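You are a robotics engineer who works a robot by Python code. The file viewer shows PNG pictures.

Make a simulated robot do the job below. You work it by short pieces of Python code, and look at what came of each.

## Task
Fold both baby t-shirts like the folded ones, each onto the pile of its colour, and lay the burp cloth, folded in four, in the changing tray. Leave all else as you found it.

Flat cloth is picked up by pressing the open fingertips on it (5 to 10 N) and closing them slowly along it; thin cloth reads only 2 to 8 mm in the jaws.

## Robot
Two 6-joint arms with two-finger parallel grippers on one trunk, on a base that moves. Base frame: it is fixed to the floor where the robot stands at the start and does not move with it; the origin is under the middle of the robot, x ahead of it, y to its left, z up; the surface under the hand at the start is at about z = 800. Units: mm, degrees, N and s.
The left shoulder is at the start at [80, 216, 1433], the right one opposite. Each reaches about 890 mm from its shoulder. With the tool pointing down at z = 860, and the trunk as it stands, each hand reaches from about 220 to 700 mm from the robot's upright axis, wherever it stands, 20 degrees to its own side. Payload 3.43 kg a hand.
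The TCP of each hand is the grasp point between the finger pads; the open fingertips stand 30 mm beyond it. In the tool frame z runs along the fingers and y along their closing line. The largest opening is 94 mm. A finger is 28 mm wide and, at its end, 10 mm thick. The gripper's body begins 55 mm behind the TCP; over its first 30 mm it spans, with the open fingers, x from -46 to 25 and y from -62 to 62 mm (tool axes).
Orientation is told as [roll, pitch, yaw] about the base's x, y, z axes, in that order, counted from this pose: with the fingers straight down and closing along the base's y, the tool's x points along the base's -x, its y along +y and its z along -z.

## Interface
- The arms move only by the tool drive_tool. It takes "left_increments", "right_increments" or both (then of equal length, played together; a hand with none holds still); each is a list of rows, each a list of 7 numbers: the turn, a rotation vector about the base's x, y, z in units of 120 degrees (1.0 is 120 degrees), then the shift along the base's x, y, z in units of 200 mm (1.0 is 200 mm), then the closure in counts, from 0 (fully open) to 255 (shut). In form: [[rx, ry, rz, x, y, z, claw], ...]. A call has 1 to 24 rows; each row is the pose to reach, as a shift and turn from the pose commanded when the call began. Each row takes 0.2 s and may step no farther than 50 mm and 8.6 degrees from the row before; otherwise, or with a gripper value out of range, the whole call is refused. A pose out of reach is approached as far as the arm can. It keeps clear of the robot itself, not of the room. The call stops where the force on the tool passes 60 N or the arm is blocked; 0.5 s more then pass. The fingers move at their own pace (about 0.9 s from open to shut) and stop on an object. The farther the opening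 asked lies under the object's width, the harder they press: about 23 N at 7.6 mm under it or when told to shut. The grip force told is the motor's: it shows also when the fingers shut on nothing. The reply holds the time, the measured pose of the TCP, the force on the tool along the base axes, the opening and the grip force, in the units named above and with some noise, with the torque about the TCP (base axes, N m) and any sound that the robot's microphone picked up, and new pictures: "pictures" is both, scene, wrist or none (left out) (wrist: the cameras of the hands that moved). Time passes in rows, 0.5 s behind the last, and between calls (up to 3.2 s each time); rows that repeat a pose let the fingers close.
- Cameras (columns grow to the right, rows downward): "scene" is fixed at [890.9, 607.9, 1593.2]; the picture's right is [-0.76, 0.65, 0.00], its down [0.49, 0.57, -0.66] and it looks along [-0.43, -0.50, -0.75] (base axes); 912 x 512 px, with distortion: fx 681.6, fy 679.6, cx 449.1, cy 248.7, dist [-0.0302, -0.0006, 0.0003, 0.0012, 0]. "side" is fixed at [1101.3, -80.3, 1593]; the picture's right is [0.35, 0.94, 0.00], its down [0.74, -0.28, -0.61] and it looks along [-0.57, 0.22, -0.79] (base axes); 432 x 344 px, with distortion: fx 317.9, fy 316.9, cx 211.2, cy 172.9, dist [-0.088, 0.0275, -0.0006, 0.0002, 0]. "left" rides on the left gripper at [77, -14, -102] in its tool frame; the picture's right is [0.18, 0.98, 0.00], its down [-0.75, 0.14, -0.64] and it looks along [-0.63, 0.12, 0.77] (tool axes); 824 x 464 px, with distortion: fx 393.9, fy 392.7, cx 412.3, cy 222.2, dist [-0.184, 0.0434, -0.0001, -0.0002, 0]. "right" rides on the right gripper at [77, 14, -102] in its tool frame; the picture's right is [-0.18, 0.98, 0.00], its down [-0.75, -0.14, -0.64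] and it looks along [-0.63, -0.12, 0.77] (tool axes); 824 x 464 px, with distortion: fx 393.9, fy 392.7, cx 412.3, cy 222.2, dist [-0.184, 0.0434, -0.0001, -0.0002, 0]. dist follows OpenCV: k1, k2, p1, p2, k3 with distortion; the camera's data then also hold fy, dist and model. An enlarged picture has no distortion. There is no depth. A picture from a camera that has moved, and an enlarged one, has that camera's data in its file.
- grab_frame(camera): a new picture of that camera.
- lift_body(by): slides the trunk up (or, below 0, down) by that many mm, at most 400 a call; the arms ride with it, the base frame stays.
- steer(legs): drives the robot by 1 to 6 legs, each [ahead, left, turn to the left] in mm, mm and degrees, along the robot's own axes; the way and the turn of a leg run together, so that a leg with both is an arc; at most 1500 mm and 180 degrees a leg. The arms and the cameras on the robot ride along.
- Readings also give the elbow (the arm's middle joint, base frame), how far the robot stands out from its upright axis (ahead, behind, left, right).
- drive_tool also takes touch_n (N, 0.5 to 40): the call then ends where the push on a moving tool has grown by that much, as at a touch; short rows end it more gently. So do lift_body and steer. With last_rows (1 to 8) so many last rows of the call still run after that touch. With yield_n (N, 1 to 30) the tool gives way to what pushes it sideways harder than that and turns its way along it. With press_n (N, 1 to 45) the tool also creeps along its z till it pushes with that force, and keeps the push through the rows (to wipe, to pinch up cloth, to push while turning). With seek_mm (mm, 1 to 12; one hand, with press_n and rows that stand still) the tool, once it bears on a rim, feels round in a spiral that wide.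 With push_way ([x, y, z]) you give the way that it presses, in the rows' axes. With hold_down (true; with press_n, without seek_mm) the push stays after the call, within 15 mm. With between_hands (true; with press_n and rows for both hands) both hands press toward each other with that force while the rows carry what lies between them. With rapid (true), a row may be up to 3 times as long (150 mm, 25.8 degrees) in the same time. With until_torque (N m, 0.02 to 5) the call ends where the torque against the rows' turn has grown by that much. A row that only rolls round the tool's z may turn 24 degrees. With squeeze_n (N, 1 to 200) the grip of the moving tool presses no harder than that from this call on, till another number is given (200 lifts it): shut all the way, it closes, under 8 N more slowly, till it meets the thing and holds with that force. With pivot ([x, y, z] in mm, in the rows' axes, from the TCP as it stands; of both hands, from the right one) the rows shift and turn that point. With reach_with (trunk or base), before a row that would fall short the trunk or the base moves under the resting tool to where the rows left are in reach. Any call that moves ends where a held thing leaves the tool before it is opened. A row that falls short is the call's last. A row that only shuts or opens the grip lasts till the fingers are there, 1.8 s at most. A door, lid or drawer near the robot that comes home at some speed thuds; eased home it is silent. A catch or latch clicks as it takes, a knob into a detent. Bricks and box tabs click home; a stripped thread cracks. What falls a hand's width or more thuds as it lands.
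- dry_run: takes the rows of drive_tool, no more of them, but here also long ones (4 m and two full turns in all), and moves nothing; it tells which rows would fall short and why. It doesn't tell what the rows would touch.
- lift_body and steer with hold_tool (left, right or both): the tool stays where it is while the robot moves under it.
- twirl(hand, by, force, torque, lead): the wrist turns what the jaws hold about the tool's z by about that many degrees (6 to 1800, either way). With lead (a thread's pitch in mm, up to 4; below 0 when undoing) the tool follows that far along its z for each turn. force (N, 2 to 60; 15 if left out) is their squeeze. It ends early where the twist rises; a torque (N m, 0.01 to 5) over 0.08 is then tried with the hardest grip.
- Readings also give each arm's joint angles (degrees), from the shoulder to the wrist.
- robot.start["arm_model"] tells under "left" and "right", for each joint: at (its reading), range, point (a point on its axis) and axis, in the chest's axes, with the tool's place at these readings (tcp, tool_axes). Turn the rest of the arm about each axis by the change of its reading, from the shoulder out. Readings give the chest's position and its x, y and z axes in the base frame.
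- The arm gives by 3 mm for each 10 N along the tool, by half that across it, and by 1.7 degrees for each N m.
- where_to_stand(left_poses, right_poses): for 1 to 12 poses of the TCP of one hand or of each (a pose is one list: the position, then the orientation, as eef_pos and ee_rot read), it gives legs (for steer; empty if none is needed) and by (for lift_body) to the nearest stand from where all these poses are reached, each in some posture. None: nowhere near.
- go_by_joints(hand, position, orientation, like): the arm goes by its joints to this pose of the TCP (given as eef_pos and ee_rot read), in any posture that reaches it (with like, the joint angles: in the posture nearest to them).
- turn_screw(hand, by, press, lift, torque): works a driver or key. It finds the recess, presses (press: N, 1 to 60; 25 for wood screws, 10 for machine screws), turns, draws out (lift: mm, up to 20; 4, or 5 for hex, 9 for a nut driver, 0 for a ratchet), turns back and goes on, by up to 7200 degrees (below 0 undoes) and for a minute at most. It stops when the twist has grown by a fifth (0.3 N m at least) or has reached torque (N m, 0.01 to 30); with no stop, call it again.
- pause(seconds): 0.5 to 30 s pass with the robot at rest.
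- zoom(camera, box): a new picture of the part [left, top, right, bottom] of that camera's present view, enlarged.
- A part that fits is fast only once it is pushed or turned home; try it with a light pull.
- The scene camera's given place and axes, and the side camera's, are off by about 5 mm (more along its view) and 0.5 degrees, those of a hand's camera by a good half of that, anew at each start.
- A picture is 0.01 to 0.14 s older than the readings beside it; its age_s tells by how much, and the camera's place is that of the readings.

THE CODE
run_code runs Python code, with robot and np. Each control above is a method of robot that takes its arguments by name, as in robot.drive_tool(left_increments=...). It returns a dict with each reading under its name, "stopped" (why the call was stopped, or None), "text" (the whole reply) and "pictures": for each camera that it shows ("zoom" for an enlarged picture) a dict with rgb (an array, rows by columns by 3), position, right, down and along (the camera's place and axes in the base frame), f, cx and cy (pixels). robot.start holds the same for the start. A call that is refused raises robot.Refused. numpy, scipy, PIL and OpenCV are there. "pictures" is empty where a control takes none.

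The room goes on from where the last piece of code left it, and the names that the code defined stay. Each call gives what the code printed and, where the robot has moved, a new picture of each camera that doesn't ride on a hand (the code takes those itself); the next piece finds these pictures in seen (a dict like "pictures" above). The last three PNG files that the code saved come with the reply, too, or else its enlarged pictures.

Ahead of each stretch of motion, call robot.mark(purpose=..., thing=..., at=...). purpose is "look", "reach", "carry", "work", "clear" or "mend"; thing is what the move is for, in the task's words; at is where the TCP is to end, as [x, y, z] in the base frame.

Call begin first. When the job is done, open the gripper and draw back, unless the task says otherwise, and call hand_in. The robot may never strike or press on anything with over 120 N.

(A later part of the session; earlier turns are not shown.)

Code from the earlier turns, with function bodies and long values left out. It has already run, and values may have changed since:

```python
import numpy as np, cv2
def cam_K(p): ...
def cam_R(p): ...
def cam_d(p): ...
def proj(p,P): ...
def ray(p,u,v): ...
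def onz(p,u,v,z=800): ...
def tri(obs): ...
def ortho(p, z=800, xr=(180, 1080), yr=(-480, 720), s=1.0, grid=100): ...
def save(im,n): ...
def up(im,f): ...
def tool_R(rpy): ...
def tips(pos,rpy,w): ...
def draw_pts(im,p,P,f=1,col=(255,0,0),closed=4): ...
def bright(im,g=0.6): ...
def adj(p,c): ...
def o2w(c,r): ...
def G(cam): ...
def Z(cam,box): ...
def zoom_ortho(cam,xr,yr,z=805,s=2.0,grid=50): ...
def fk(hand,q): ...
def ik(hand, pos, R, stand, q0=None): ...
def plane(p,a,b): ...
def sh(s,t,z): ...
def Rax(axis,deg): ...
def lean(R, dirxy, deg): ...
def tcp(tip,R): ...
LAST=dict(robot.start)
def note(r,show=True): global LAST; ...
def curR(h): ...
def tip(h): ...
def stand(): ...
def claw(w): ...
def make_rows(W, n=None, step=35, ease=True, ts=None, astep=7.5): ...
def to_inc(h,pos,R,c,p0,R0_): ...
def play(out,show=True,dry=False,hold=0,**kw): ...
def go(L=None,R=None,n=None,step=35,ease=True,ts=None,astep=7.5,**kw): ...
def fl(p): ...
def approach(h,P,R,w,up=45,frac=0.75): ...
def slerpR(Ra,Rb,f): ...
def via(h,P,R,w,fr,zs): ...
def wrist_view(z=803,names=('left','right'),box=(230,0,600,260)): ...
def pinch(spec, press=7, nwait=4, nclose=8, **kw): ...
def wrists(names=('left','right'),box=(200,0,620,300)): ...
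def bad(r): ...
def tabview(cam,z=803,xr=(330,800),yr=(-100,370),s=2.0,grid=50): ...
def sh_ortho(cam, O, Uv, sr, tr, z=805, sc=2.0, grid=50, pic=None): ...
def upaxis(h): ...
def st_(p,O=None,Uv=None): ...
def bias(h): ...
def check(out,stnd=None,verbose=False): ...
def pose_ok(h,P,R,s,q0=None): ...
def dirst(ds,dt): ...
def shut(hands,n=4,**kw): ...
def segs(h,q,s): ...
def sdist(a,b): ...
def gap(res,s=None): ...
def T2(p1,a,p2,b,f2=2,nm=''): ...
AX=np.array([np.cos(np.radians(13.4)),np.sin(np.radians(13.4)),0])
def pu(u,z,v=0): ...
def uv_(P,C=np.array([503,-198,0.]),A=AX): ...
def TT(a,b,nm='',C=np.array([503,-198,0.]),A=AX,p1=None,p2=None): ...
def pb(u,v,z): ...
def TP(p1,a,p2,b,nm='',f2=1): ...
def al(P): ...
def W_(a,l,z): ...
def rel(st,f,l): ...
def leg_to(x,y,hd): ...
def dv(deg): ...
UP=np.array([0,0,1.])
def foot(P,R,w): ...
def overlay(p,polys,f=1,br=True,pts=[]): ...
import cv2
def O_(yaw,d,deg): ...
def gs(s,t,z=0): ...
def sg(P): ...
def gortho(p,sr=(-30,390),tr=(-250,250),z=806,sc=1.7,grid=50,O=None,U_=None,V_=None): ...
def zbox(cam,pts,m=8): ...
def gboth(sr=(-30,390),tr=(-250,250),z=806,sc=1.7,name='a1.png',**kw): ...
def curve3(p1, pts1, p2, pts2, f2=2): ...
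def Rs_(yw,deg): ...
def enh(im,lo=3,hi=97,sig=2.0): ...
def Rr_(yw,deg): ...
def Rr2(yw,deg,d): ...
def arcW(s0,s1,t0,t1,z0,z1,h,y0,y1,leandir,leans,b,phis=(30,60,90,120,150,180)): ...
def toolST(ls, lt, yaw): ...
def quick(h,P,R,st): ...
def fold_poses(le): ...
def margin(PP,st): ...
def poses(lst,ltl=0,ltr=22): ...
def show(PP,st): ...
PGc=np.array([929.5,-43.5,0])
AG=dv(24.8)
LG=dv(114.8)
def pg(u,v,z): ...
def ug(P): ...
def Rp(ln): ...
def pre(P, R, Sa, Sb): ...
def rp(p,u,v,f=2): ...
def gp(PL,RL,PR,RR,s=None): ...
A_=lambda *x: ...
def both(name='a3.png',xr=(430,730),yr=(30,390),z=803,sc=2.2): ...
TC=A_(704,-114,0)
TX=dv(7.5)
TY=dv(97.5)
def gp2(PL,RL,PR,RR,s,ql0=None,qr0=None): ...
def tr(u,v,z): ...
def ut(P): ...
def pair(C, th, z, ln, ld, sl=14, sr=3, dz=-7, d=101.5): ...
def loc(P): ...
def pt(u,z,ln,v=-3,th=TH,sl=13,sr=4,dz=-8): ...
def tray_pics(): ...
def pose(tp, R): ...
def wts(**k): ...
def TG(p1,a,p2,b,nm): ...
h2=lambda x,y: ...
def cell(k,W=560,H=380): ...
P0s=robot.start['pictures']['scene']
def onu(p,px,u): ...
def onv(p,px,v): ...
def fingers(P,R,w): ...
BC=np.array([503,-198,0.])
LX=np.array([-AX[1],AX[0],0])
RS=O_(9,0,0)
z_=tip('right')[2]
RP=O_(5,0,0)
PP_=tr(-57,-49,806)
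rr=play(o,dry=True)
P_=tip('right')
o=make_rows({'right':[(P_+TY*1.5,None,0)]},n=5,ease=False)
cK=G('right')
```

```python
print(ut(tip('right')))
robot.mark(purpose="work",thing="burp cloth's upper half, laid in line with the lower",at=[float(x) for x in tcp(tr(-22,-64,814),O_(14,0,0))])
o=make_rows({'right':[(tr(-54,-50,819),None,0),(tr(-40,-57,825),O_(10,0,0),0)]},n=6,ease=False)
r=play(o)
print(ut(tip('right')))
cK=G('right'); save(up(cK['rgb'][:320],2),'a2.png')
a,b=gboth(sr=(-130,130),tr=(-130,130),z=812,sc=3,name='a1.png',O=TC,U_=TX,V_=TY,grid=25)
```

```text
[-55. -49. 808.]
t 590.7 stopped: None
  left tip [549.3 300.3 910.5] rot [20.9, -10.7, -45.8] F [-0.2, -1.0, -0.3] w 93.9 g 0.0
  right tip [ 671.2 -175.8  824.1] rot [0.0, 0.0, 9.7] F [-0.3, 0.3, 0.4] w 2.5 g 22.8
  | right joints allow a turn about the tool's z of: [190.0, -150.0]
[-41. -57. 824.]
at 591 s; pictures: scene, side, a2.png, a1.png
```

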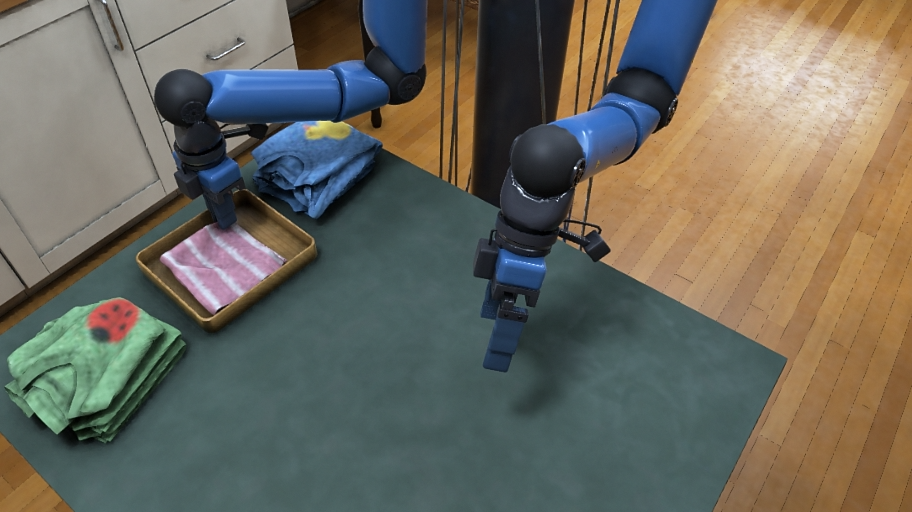

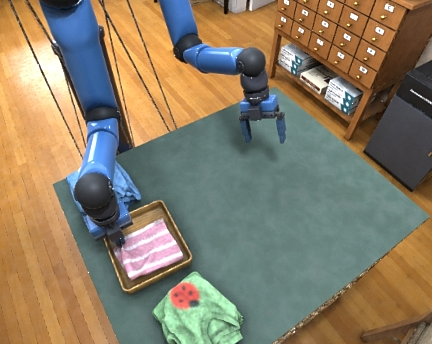

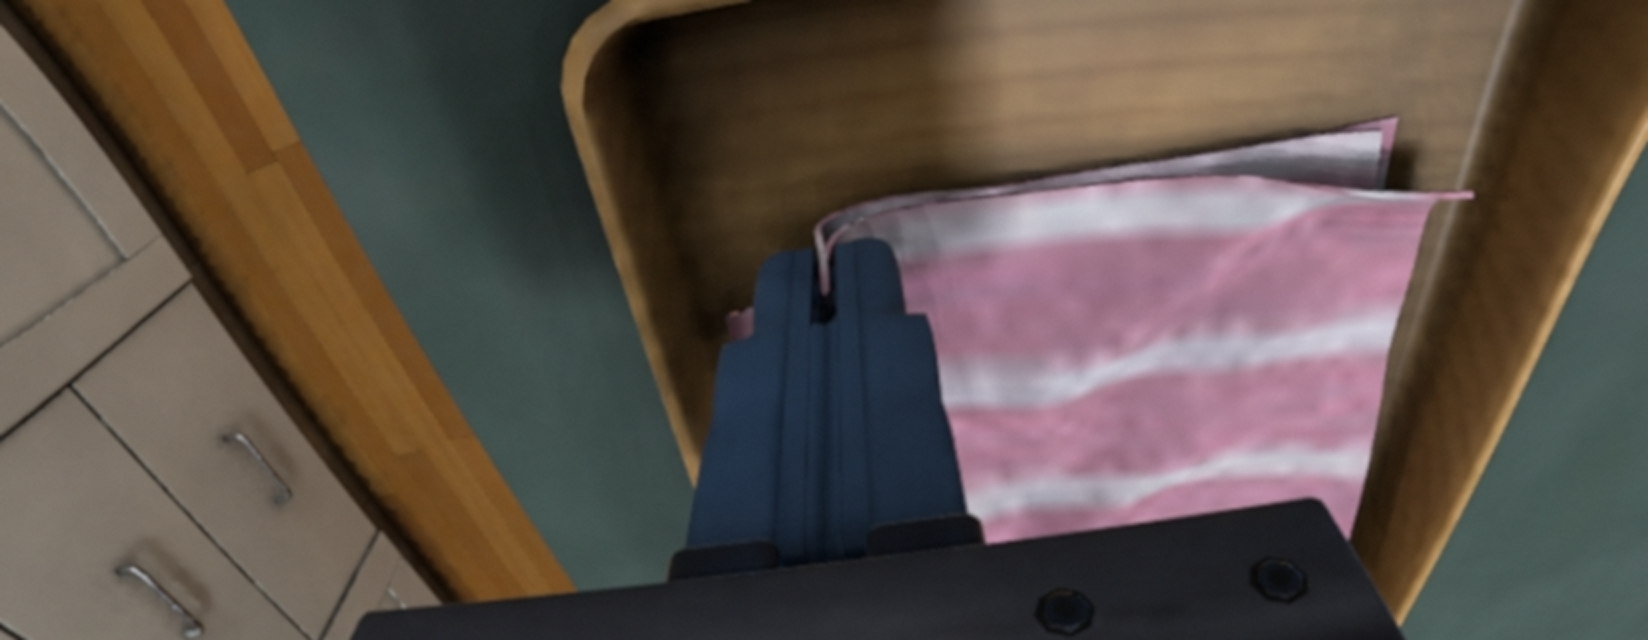

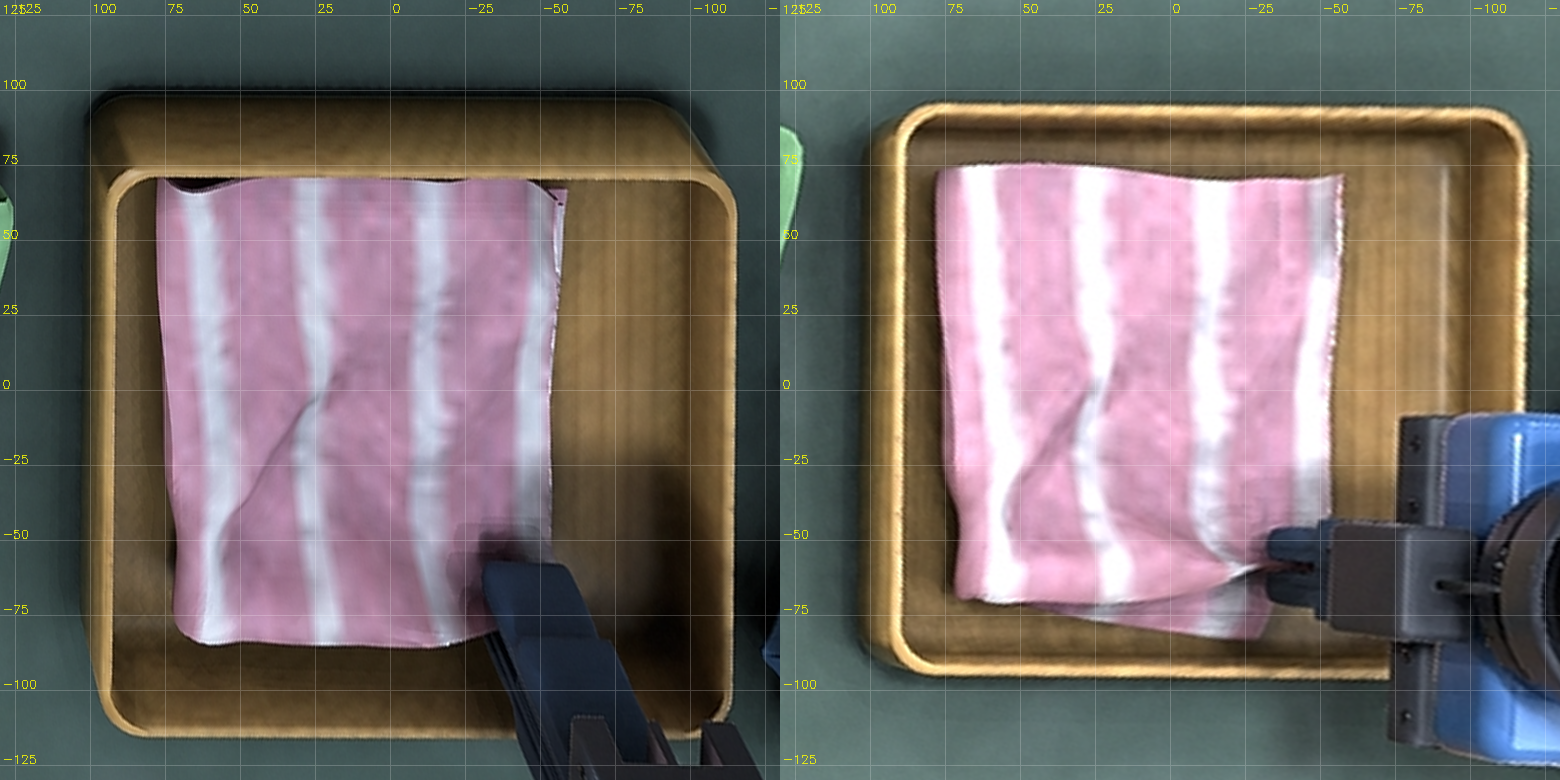

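```python
o=make_rows({'right':[(tr(-27,-62,823),O_(14,0,0),0),(tr(-20,-64,814),O_(15,0,0),0)]},n=6,ease=False)
r=play(o)
print(ut(tip('right')))
cK=G('right'); save(up(cK['rgb'][:320],2),'a2.png')
a,b=gboth(sr=(-130,130),tr=(-130,130),z=812,sc=3,name='a1.png',O=TC,U_=TX,V_=TY,grid=25)
```

```text
t 592.3 stopped: None
  left tip [549.2 300.5 910.4] rot [20.9, -10.7, -45.8] F [0.1, 0.2, -0.9] w 93.9 g 0.1
  right tip [ 693.  -179.7  813.1] rot [-0.2, 0.0, 15.0] F [0.0, 0.0, 1.5] w 2.5 g 23.2
  | right joints allow a turn about the tool's z of: [190.0, -140.0]
[-19. -64. 813.]
at 592 s; pictures: scene, side, a2.png, a1.png
```

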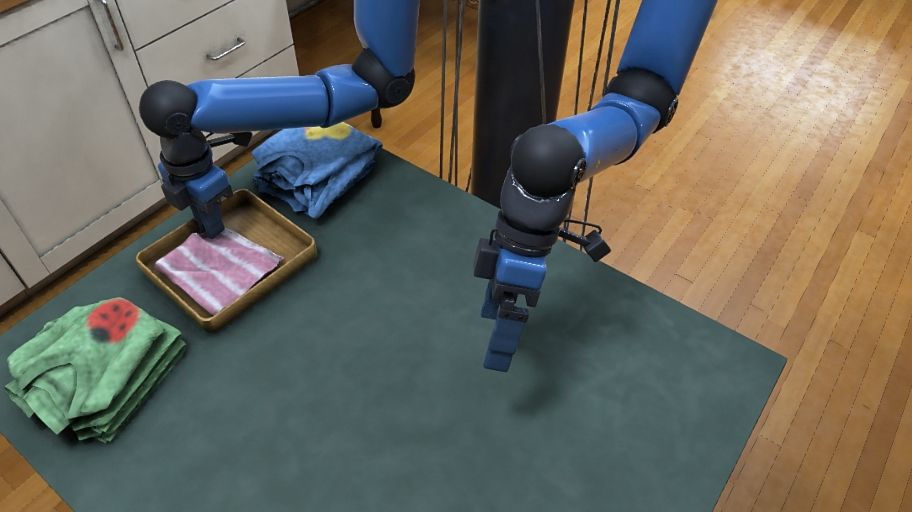

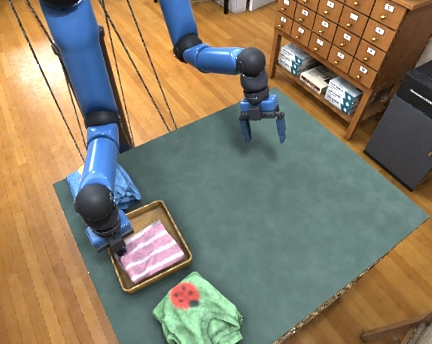

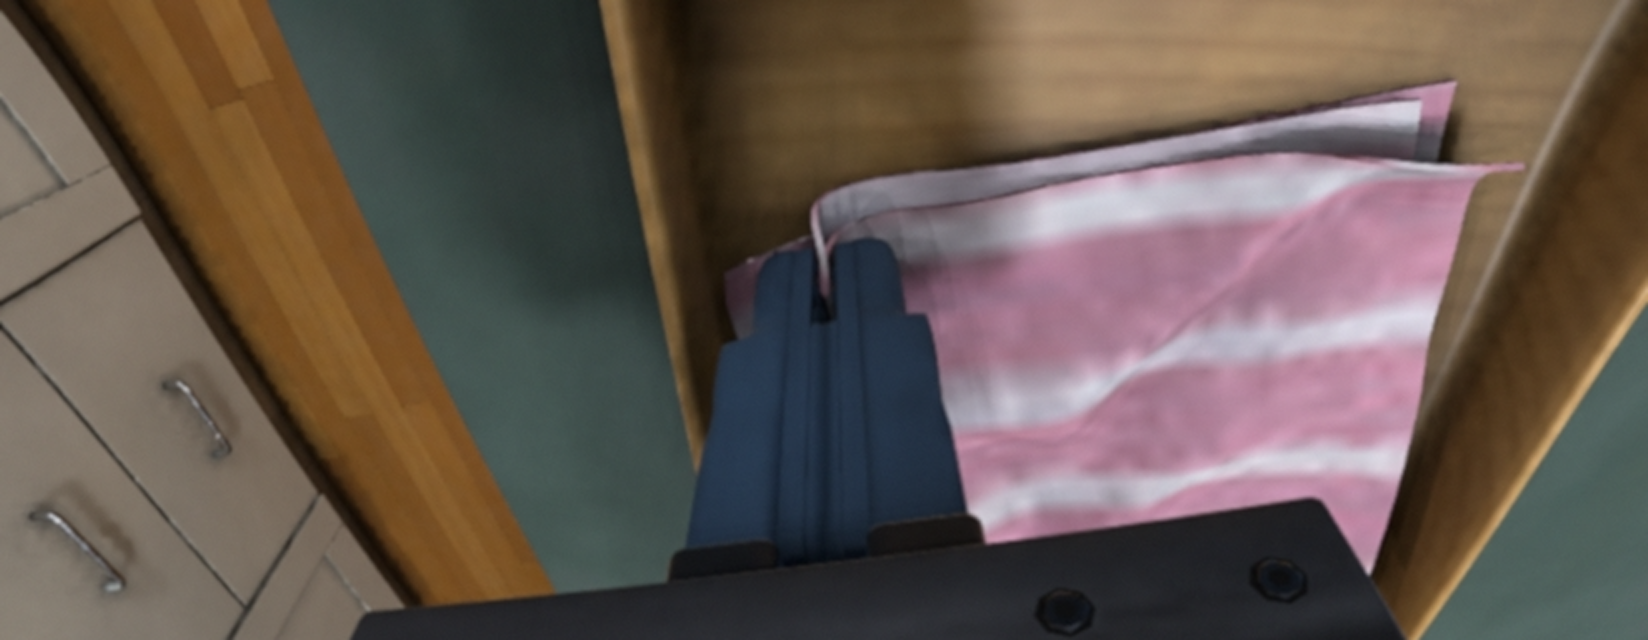

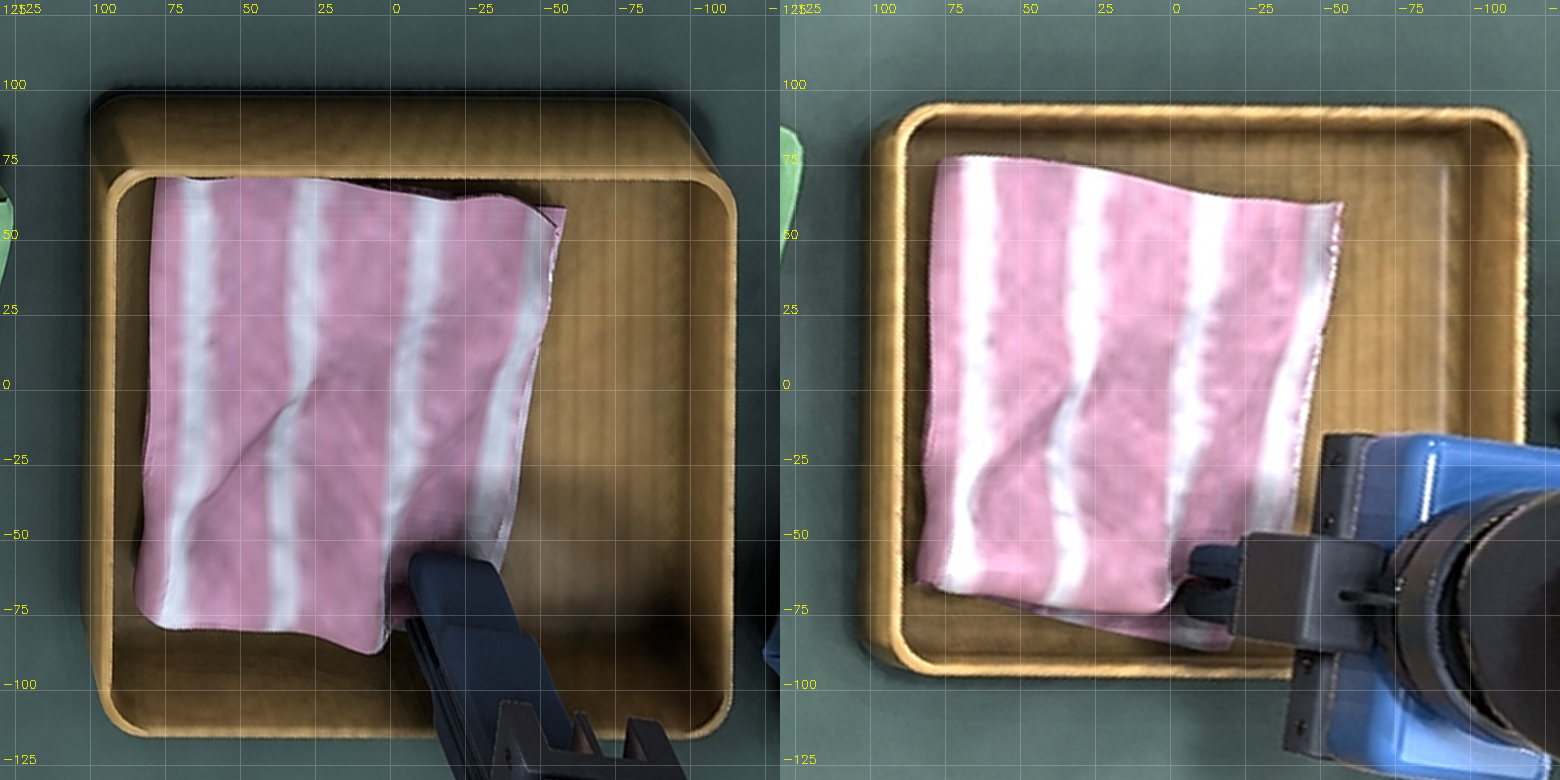

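```python
PF_=np.array([612,-358,930.]); RF_=O_(108,-42,24)
robot.mark(purpose="clear",thing="burp cloth in the changing tray",at=[float(x) for x in tcp(PF_,RF_)])
o1=make_rows({'right':[(tr(-19,-62,815),None,11),(tr(-19,-61,817),None,16),(tr(-19,-61,826),None,17),(tr(-19,-62,862),None,18),(np.array([668,-262,900.]),O_(58,-24,15),55),(PF_,RF_,94)]},ts=[2,2,1.5,2,6.5,7.5],ease=False)
check(o1); rr=play(o1,dry=True)
if 'every row' in rr['text']:
    play(o1)
    a,b=gboth(sr=(-130,130),tr=(-130,130),z=812,sc=3,name='a1.png',O=TC,U_=TX,V_=TY,grid=25)
    cK=G('right'); save(up(cK['rgb'][:340],2),'a2.png')
    pts=[BC+AX*u+LX*v+UP*z for u in (-125,125) for v in (-125,125) for z in (800,875)]
    ba=Z('scene',zbox('scene',pts,2)); bb=Z('side',zbox('side',pts,2)); save(up(bb['rgb'],2),'a3.png')
```

```text
right err 2.6 min [  59.  -10.    0.  109.   -3. -115. -150.] max [  92.   -0.    0.  136.    0. -102.  -24.] elbow z 989.0
dry 22 rows: right hand would fall short: row 8 (row 8: joint 5 at its end (1 is at the shoulder); short by 5.0 mm and 1.0 degrees; another posture of the arm reaches the last pose; with reach_with the robot looks for a place from which the rows are in reach)
at 592 s; pictures: scene, side
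```

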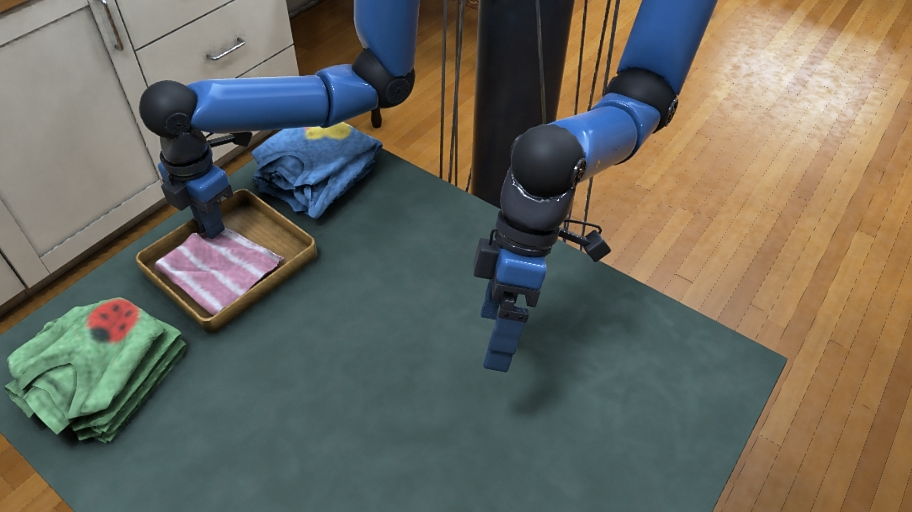

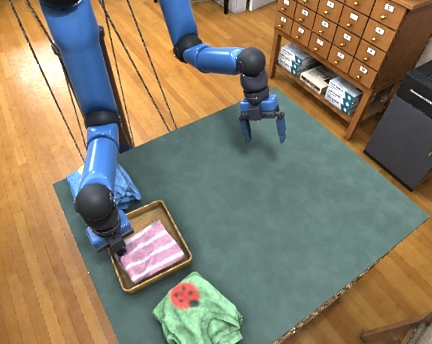

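```python
o1=make_rows({'right':[(tr(-19,-62,815),None,11),(tr(-19,-61,817),None,16),(tr(-19,-61,826),None,17),(tr(-18,-62,860),O_(19,-9,6),18),(np.array([668,-262,900.]),O_(60,-24,17),55),(PF_,RF_,94)]},ts=[2,2,1.5,2,6.5,7.5],ease=False)
check(o1); rr=play(o1,dry=True)
if 'every row' in rr['text']:
    play(o1)
    a,b=gboth(sr=(-130,130),tr=(-130,130),z=812,sc=3,name='a1.png',O=TC,U_=TX,V_=TY,grid=25)
    cK=G('right'); save(up(cK['rgb'][:340],2),'a2.png')
    pts=[BC+AX*u+LX*v+UP*z for u in (-125,125) for v in (-125,125) for z in (800,875)]
    ba=Z('scene',zbox('scene',pts,2)); bb=Z('side',zbox('side',pts,2)); save(up(bb['rgb'],2),'a3.png')
```

```text
right err 0.0 min [  59.  -10.    0.  109.   -3. -110. -150.] max [  92.   -1.    0.  136.    0. -102.  -24.] elbow z 989.0
dry 22 rows: every row is in reach
t 597.2 stopped: None
  left tip [549.2 300.2 910.4] rot [20.9, -10.7, -45.8] F [0.3, 0.1, 0.1] w 93.9 g 0.0
  right tip [ 610.2 -358.3  930. ] rot [-12.3, 20.5, 105.9] F [0.5, 0.2, 0.4] w 94.1 g 0.0
  | right joints allow a turn about the tool's z of: [320.0, -20.0]
at 597 s; pictures: scene, side, a1.png, a2.png, a3.png
```

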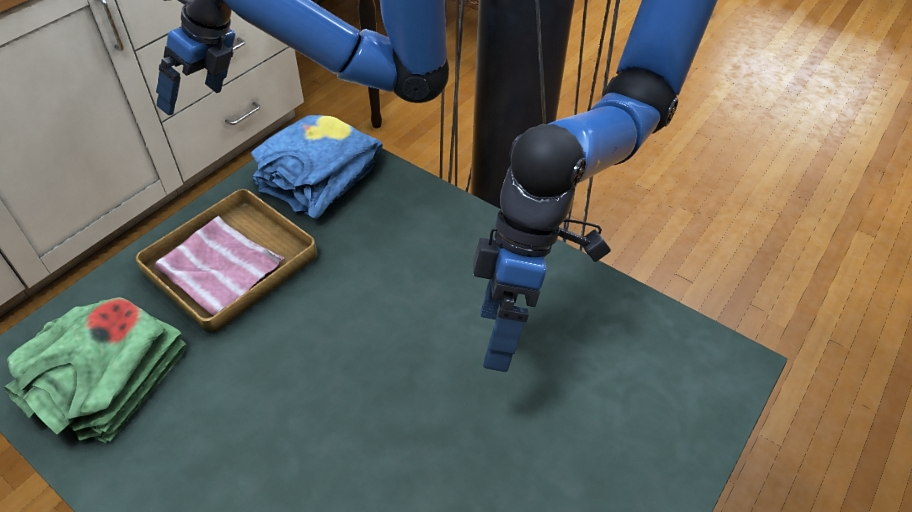

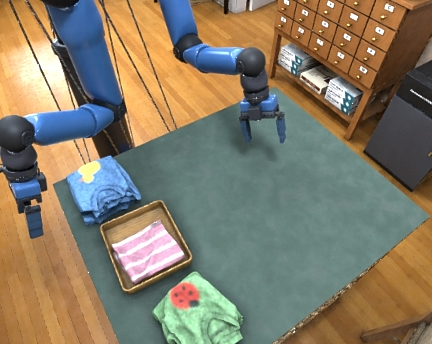

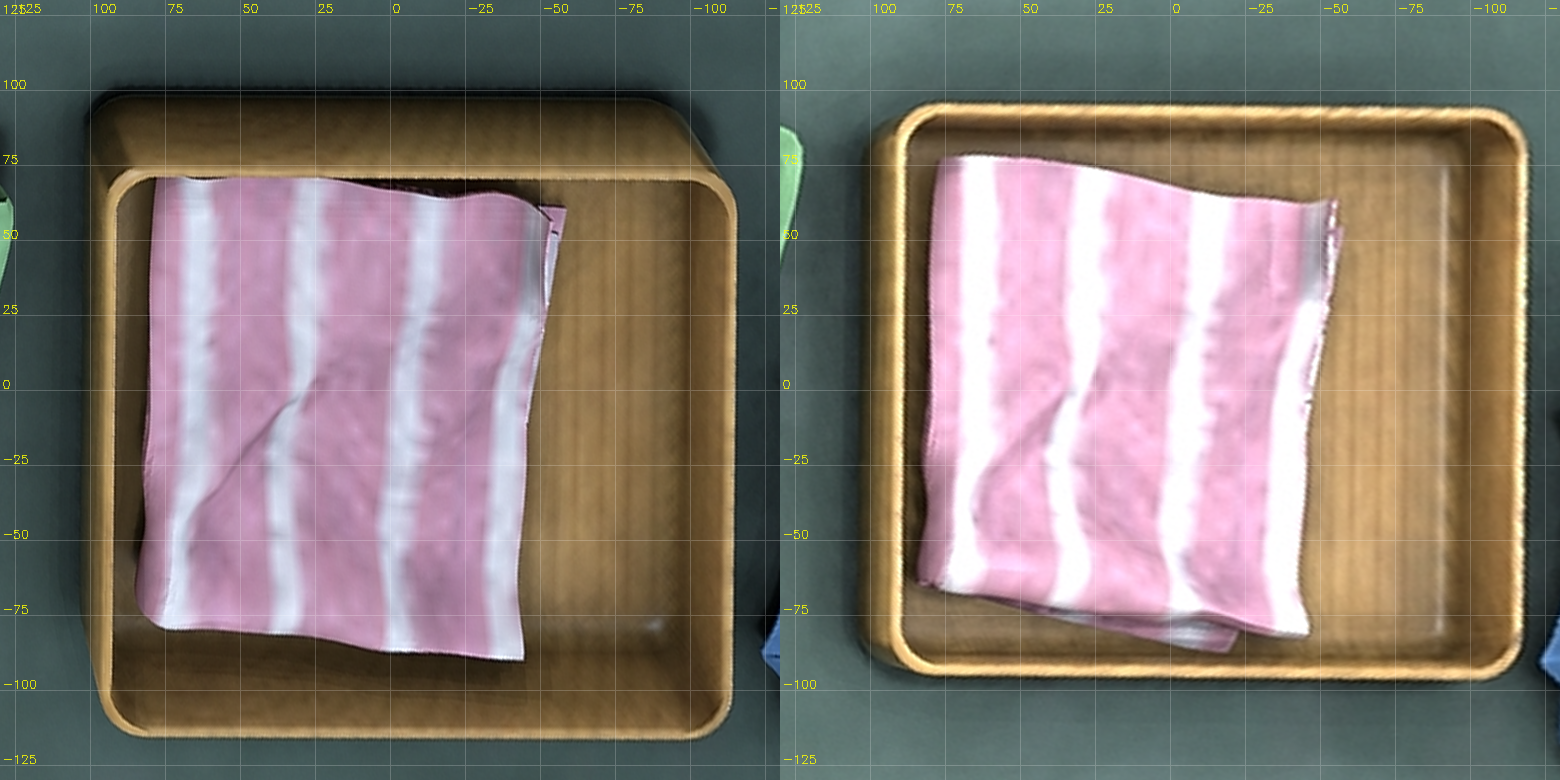

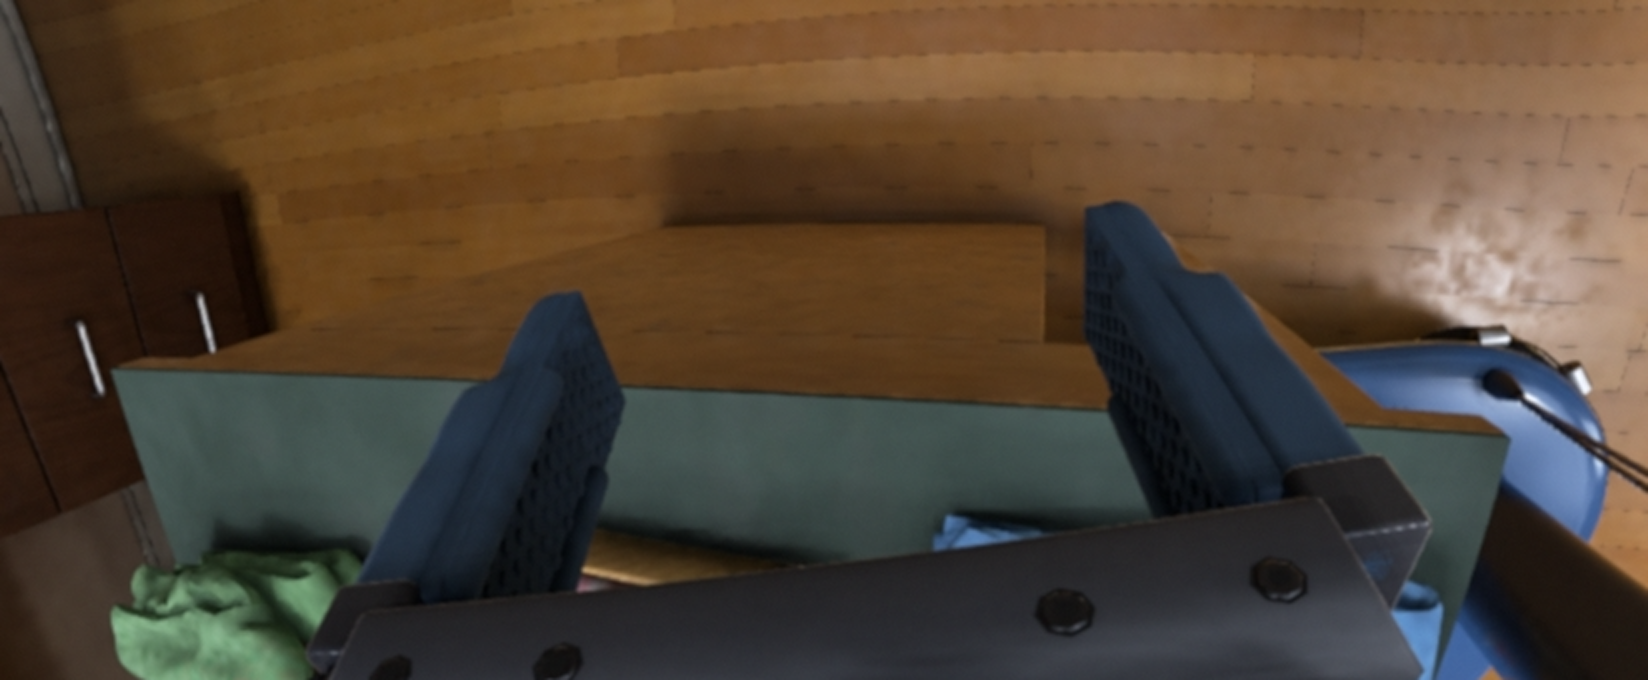

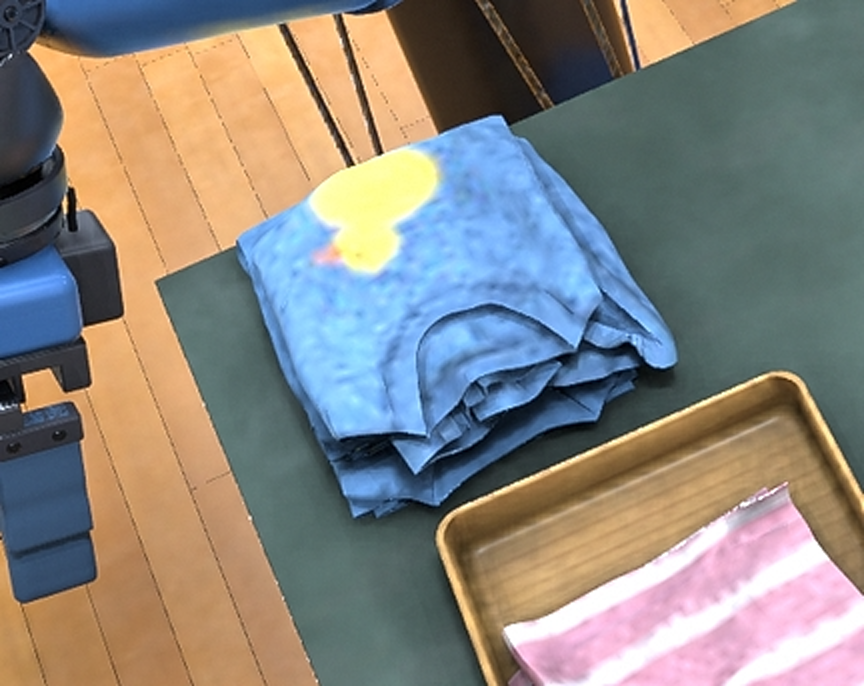

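```python
s=G('scene')
save(np.vstack([up(P0s['rgb'][90:460,:456],2),up(s['rgb'][90:460,:456],2)]),'a1.png')
pts=[pg(u,v,z) for u in (-130,130) for v in (-130,130) for z in (800,880)]
ga=Z('scene',zbox('scene',pts,2)); gb=Z('side',zbox('side',pts,2))
kw=dict(O=PGc,U_=AG,V_=LG,grid=25)
save(np.hstack([gortho(p_,(-140,140),(-140,140),858,2.6,**kw) for p_ in (ga,gb)]),'a2.png')
kw=dict(O=BC,U_=AX,V_=LX,grid=25)
save(np.hstack([gortho(p_,(-140,140),(-140,140),858,2.6,**kw) for p_ in (ba,bb)]),'a3.png')
print(LAST['left_gripper_width'],LAST['right_gripper_width'])
```

```text
93.9 94.1
at 597 s; pictures: a1.png, a2.png, a3.png
```

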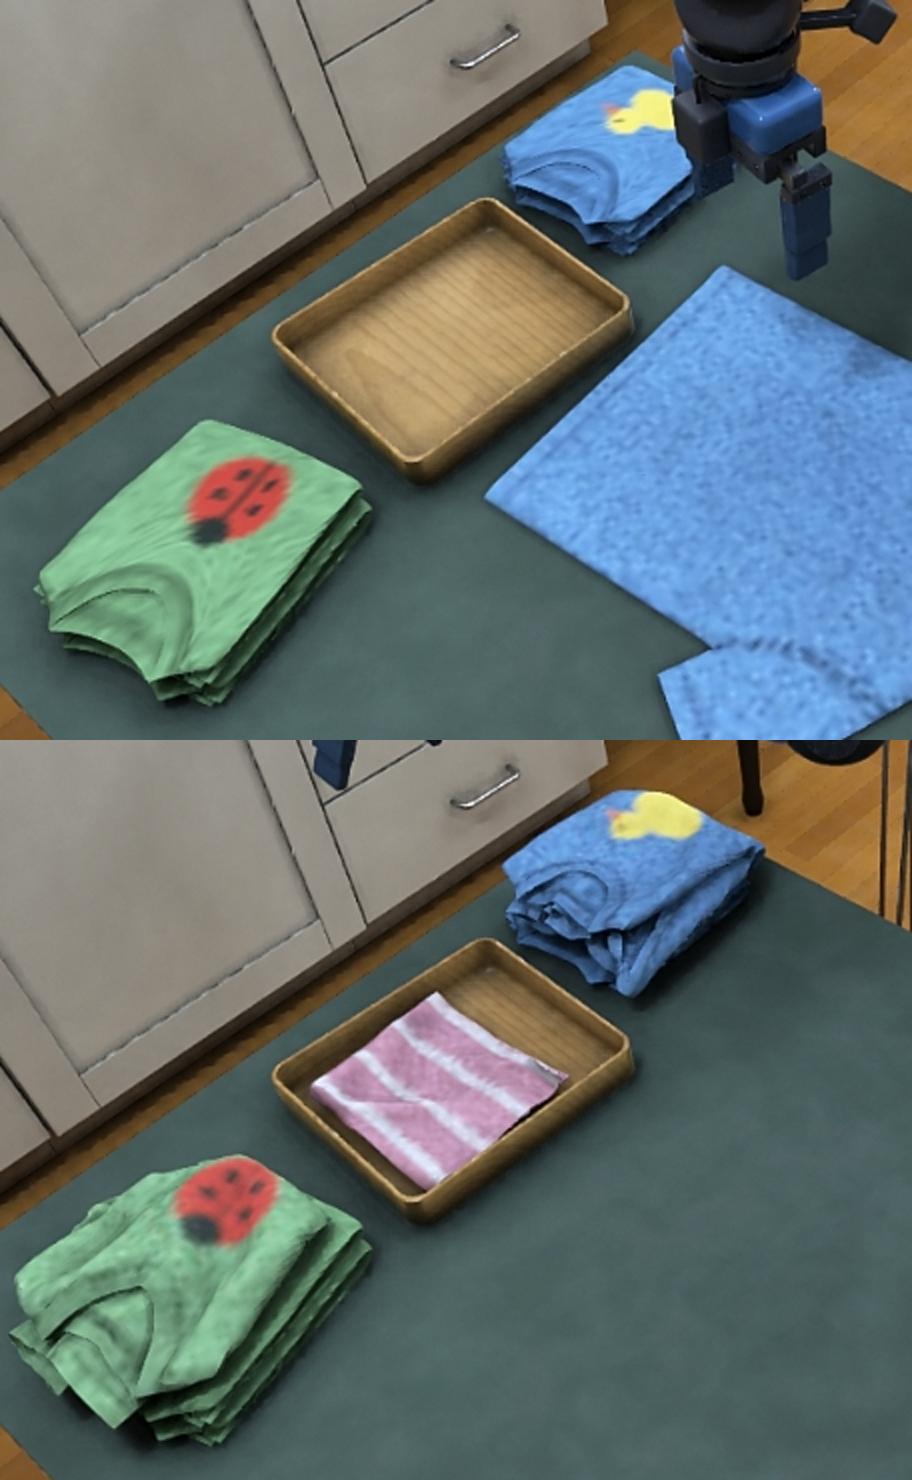

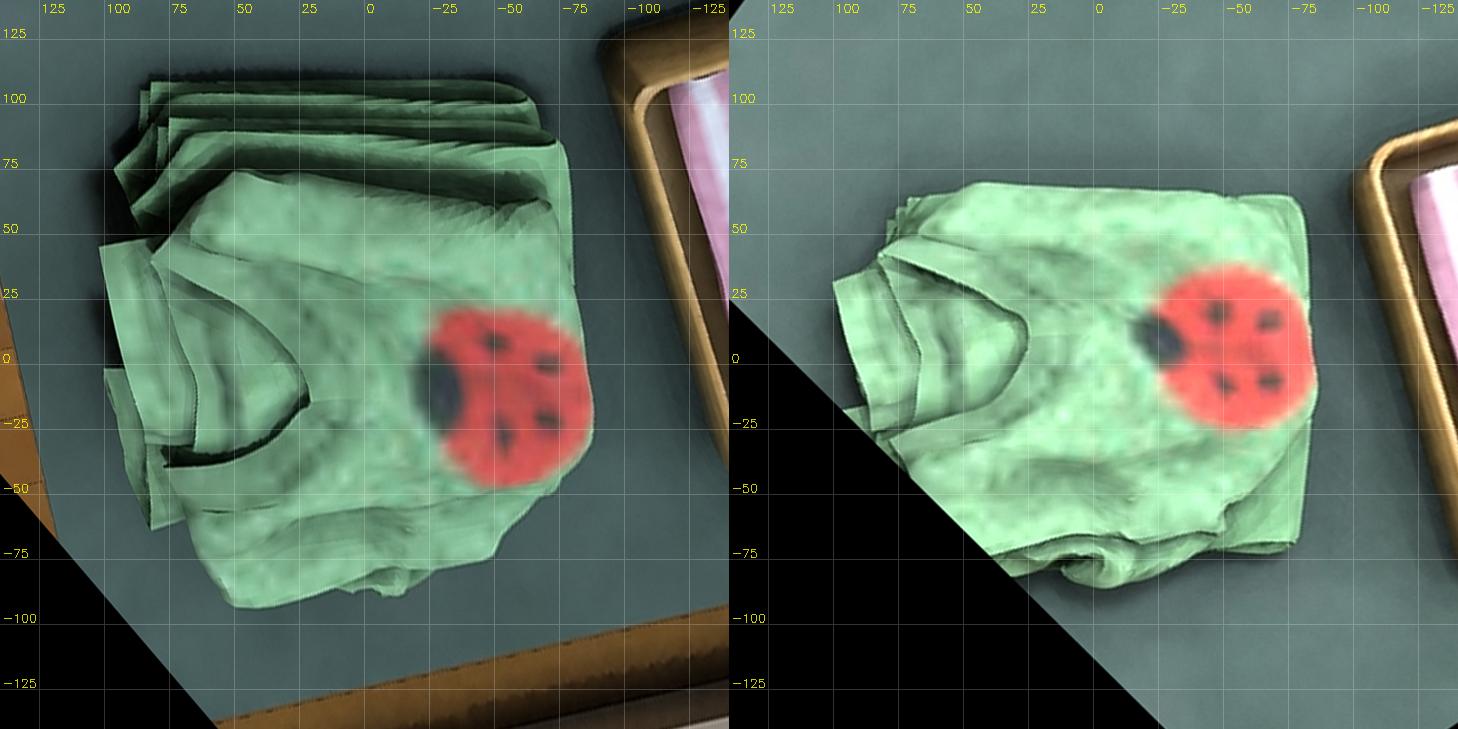

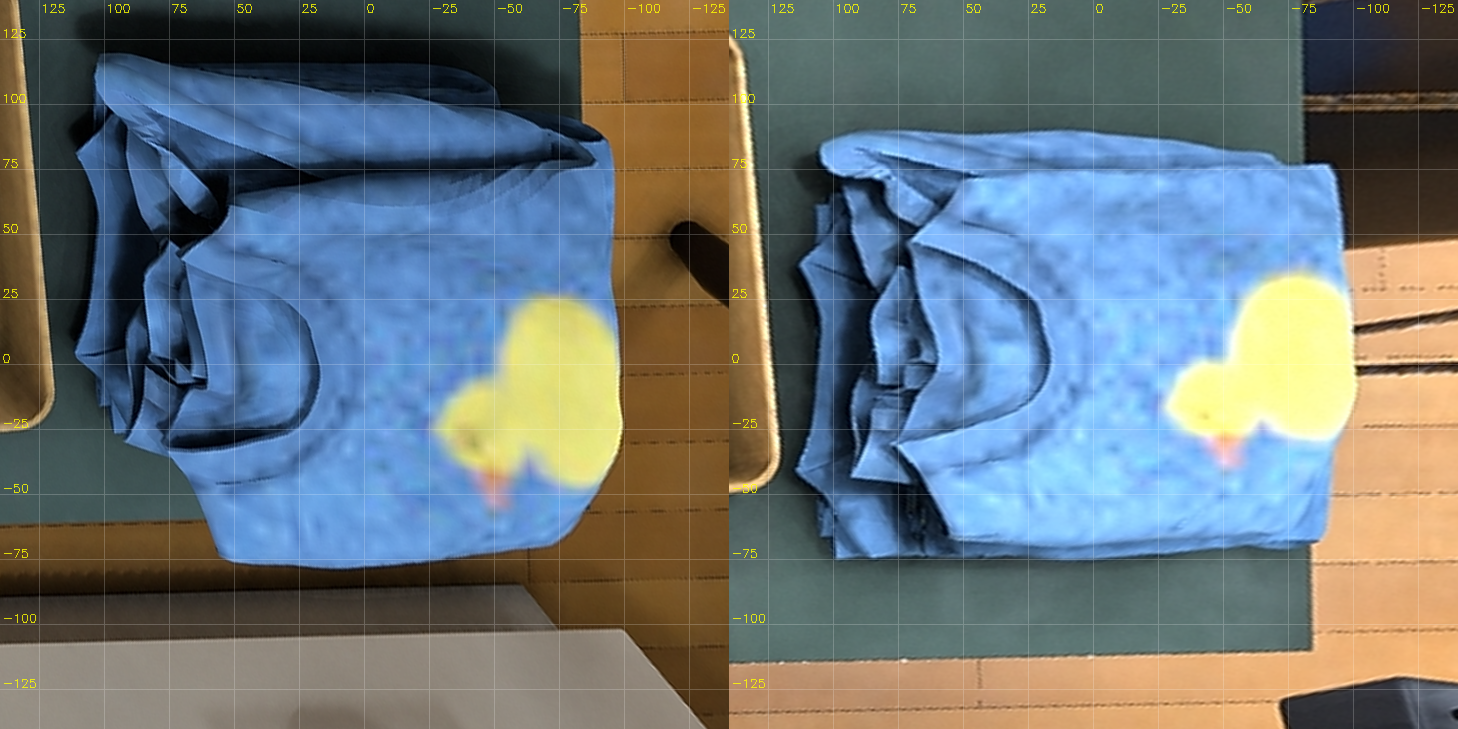

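Request:
hand_in()

```text
Handed in.
```

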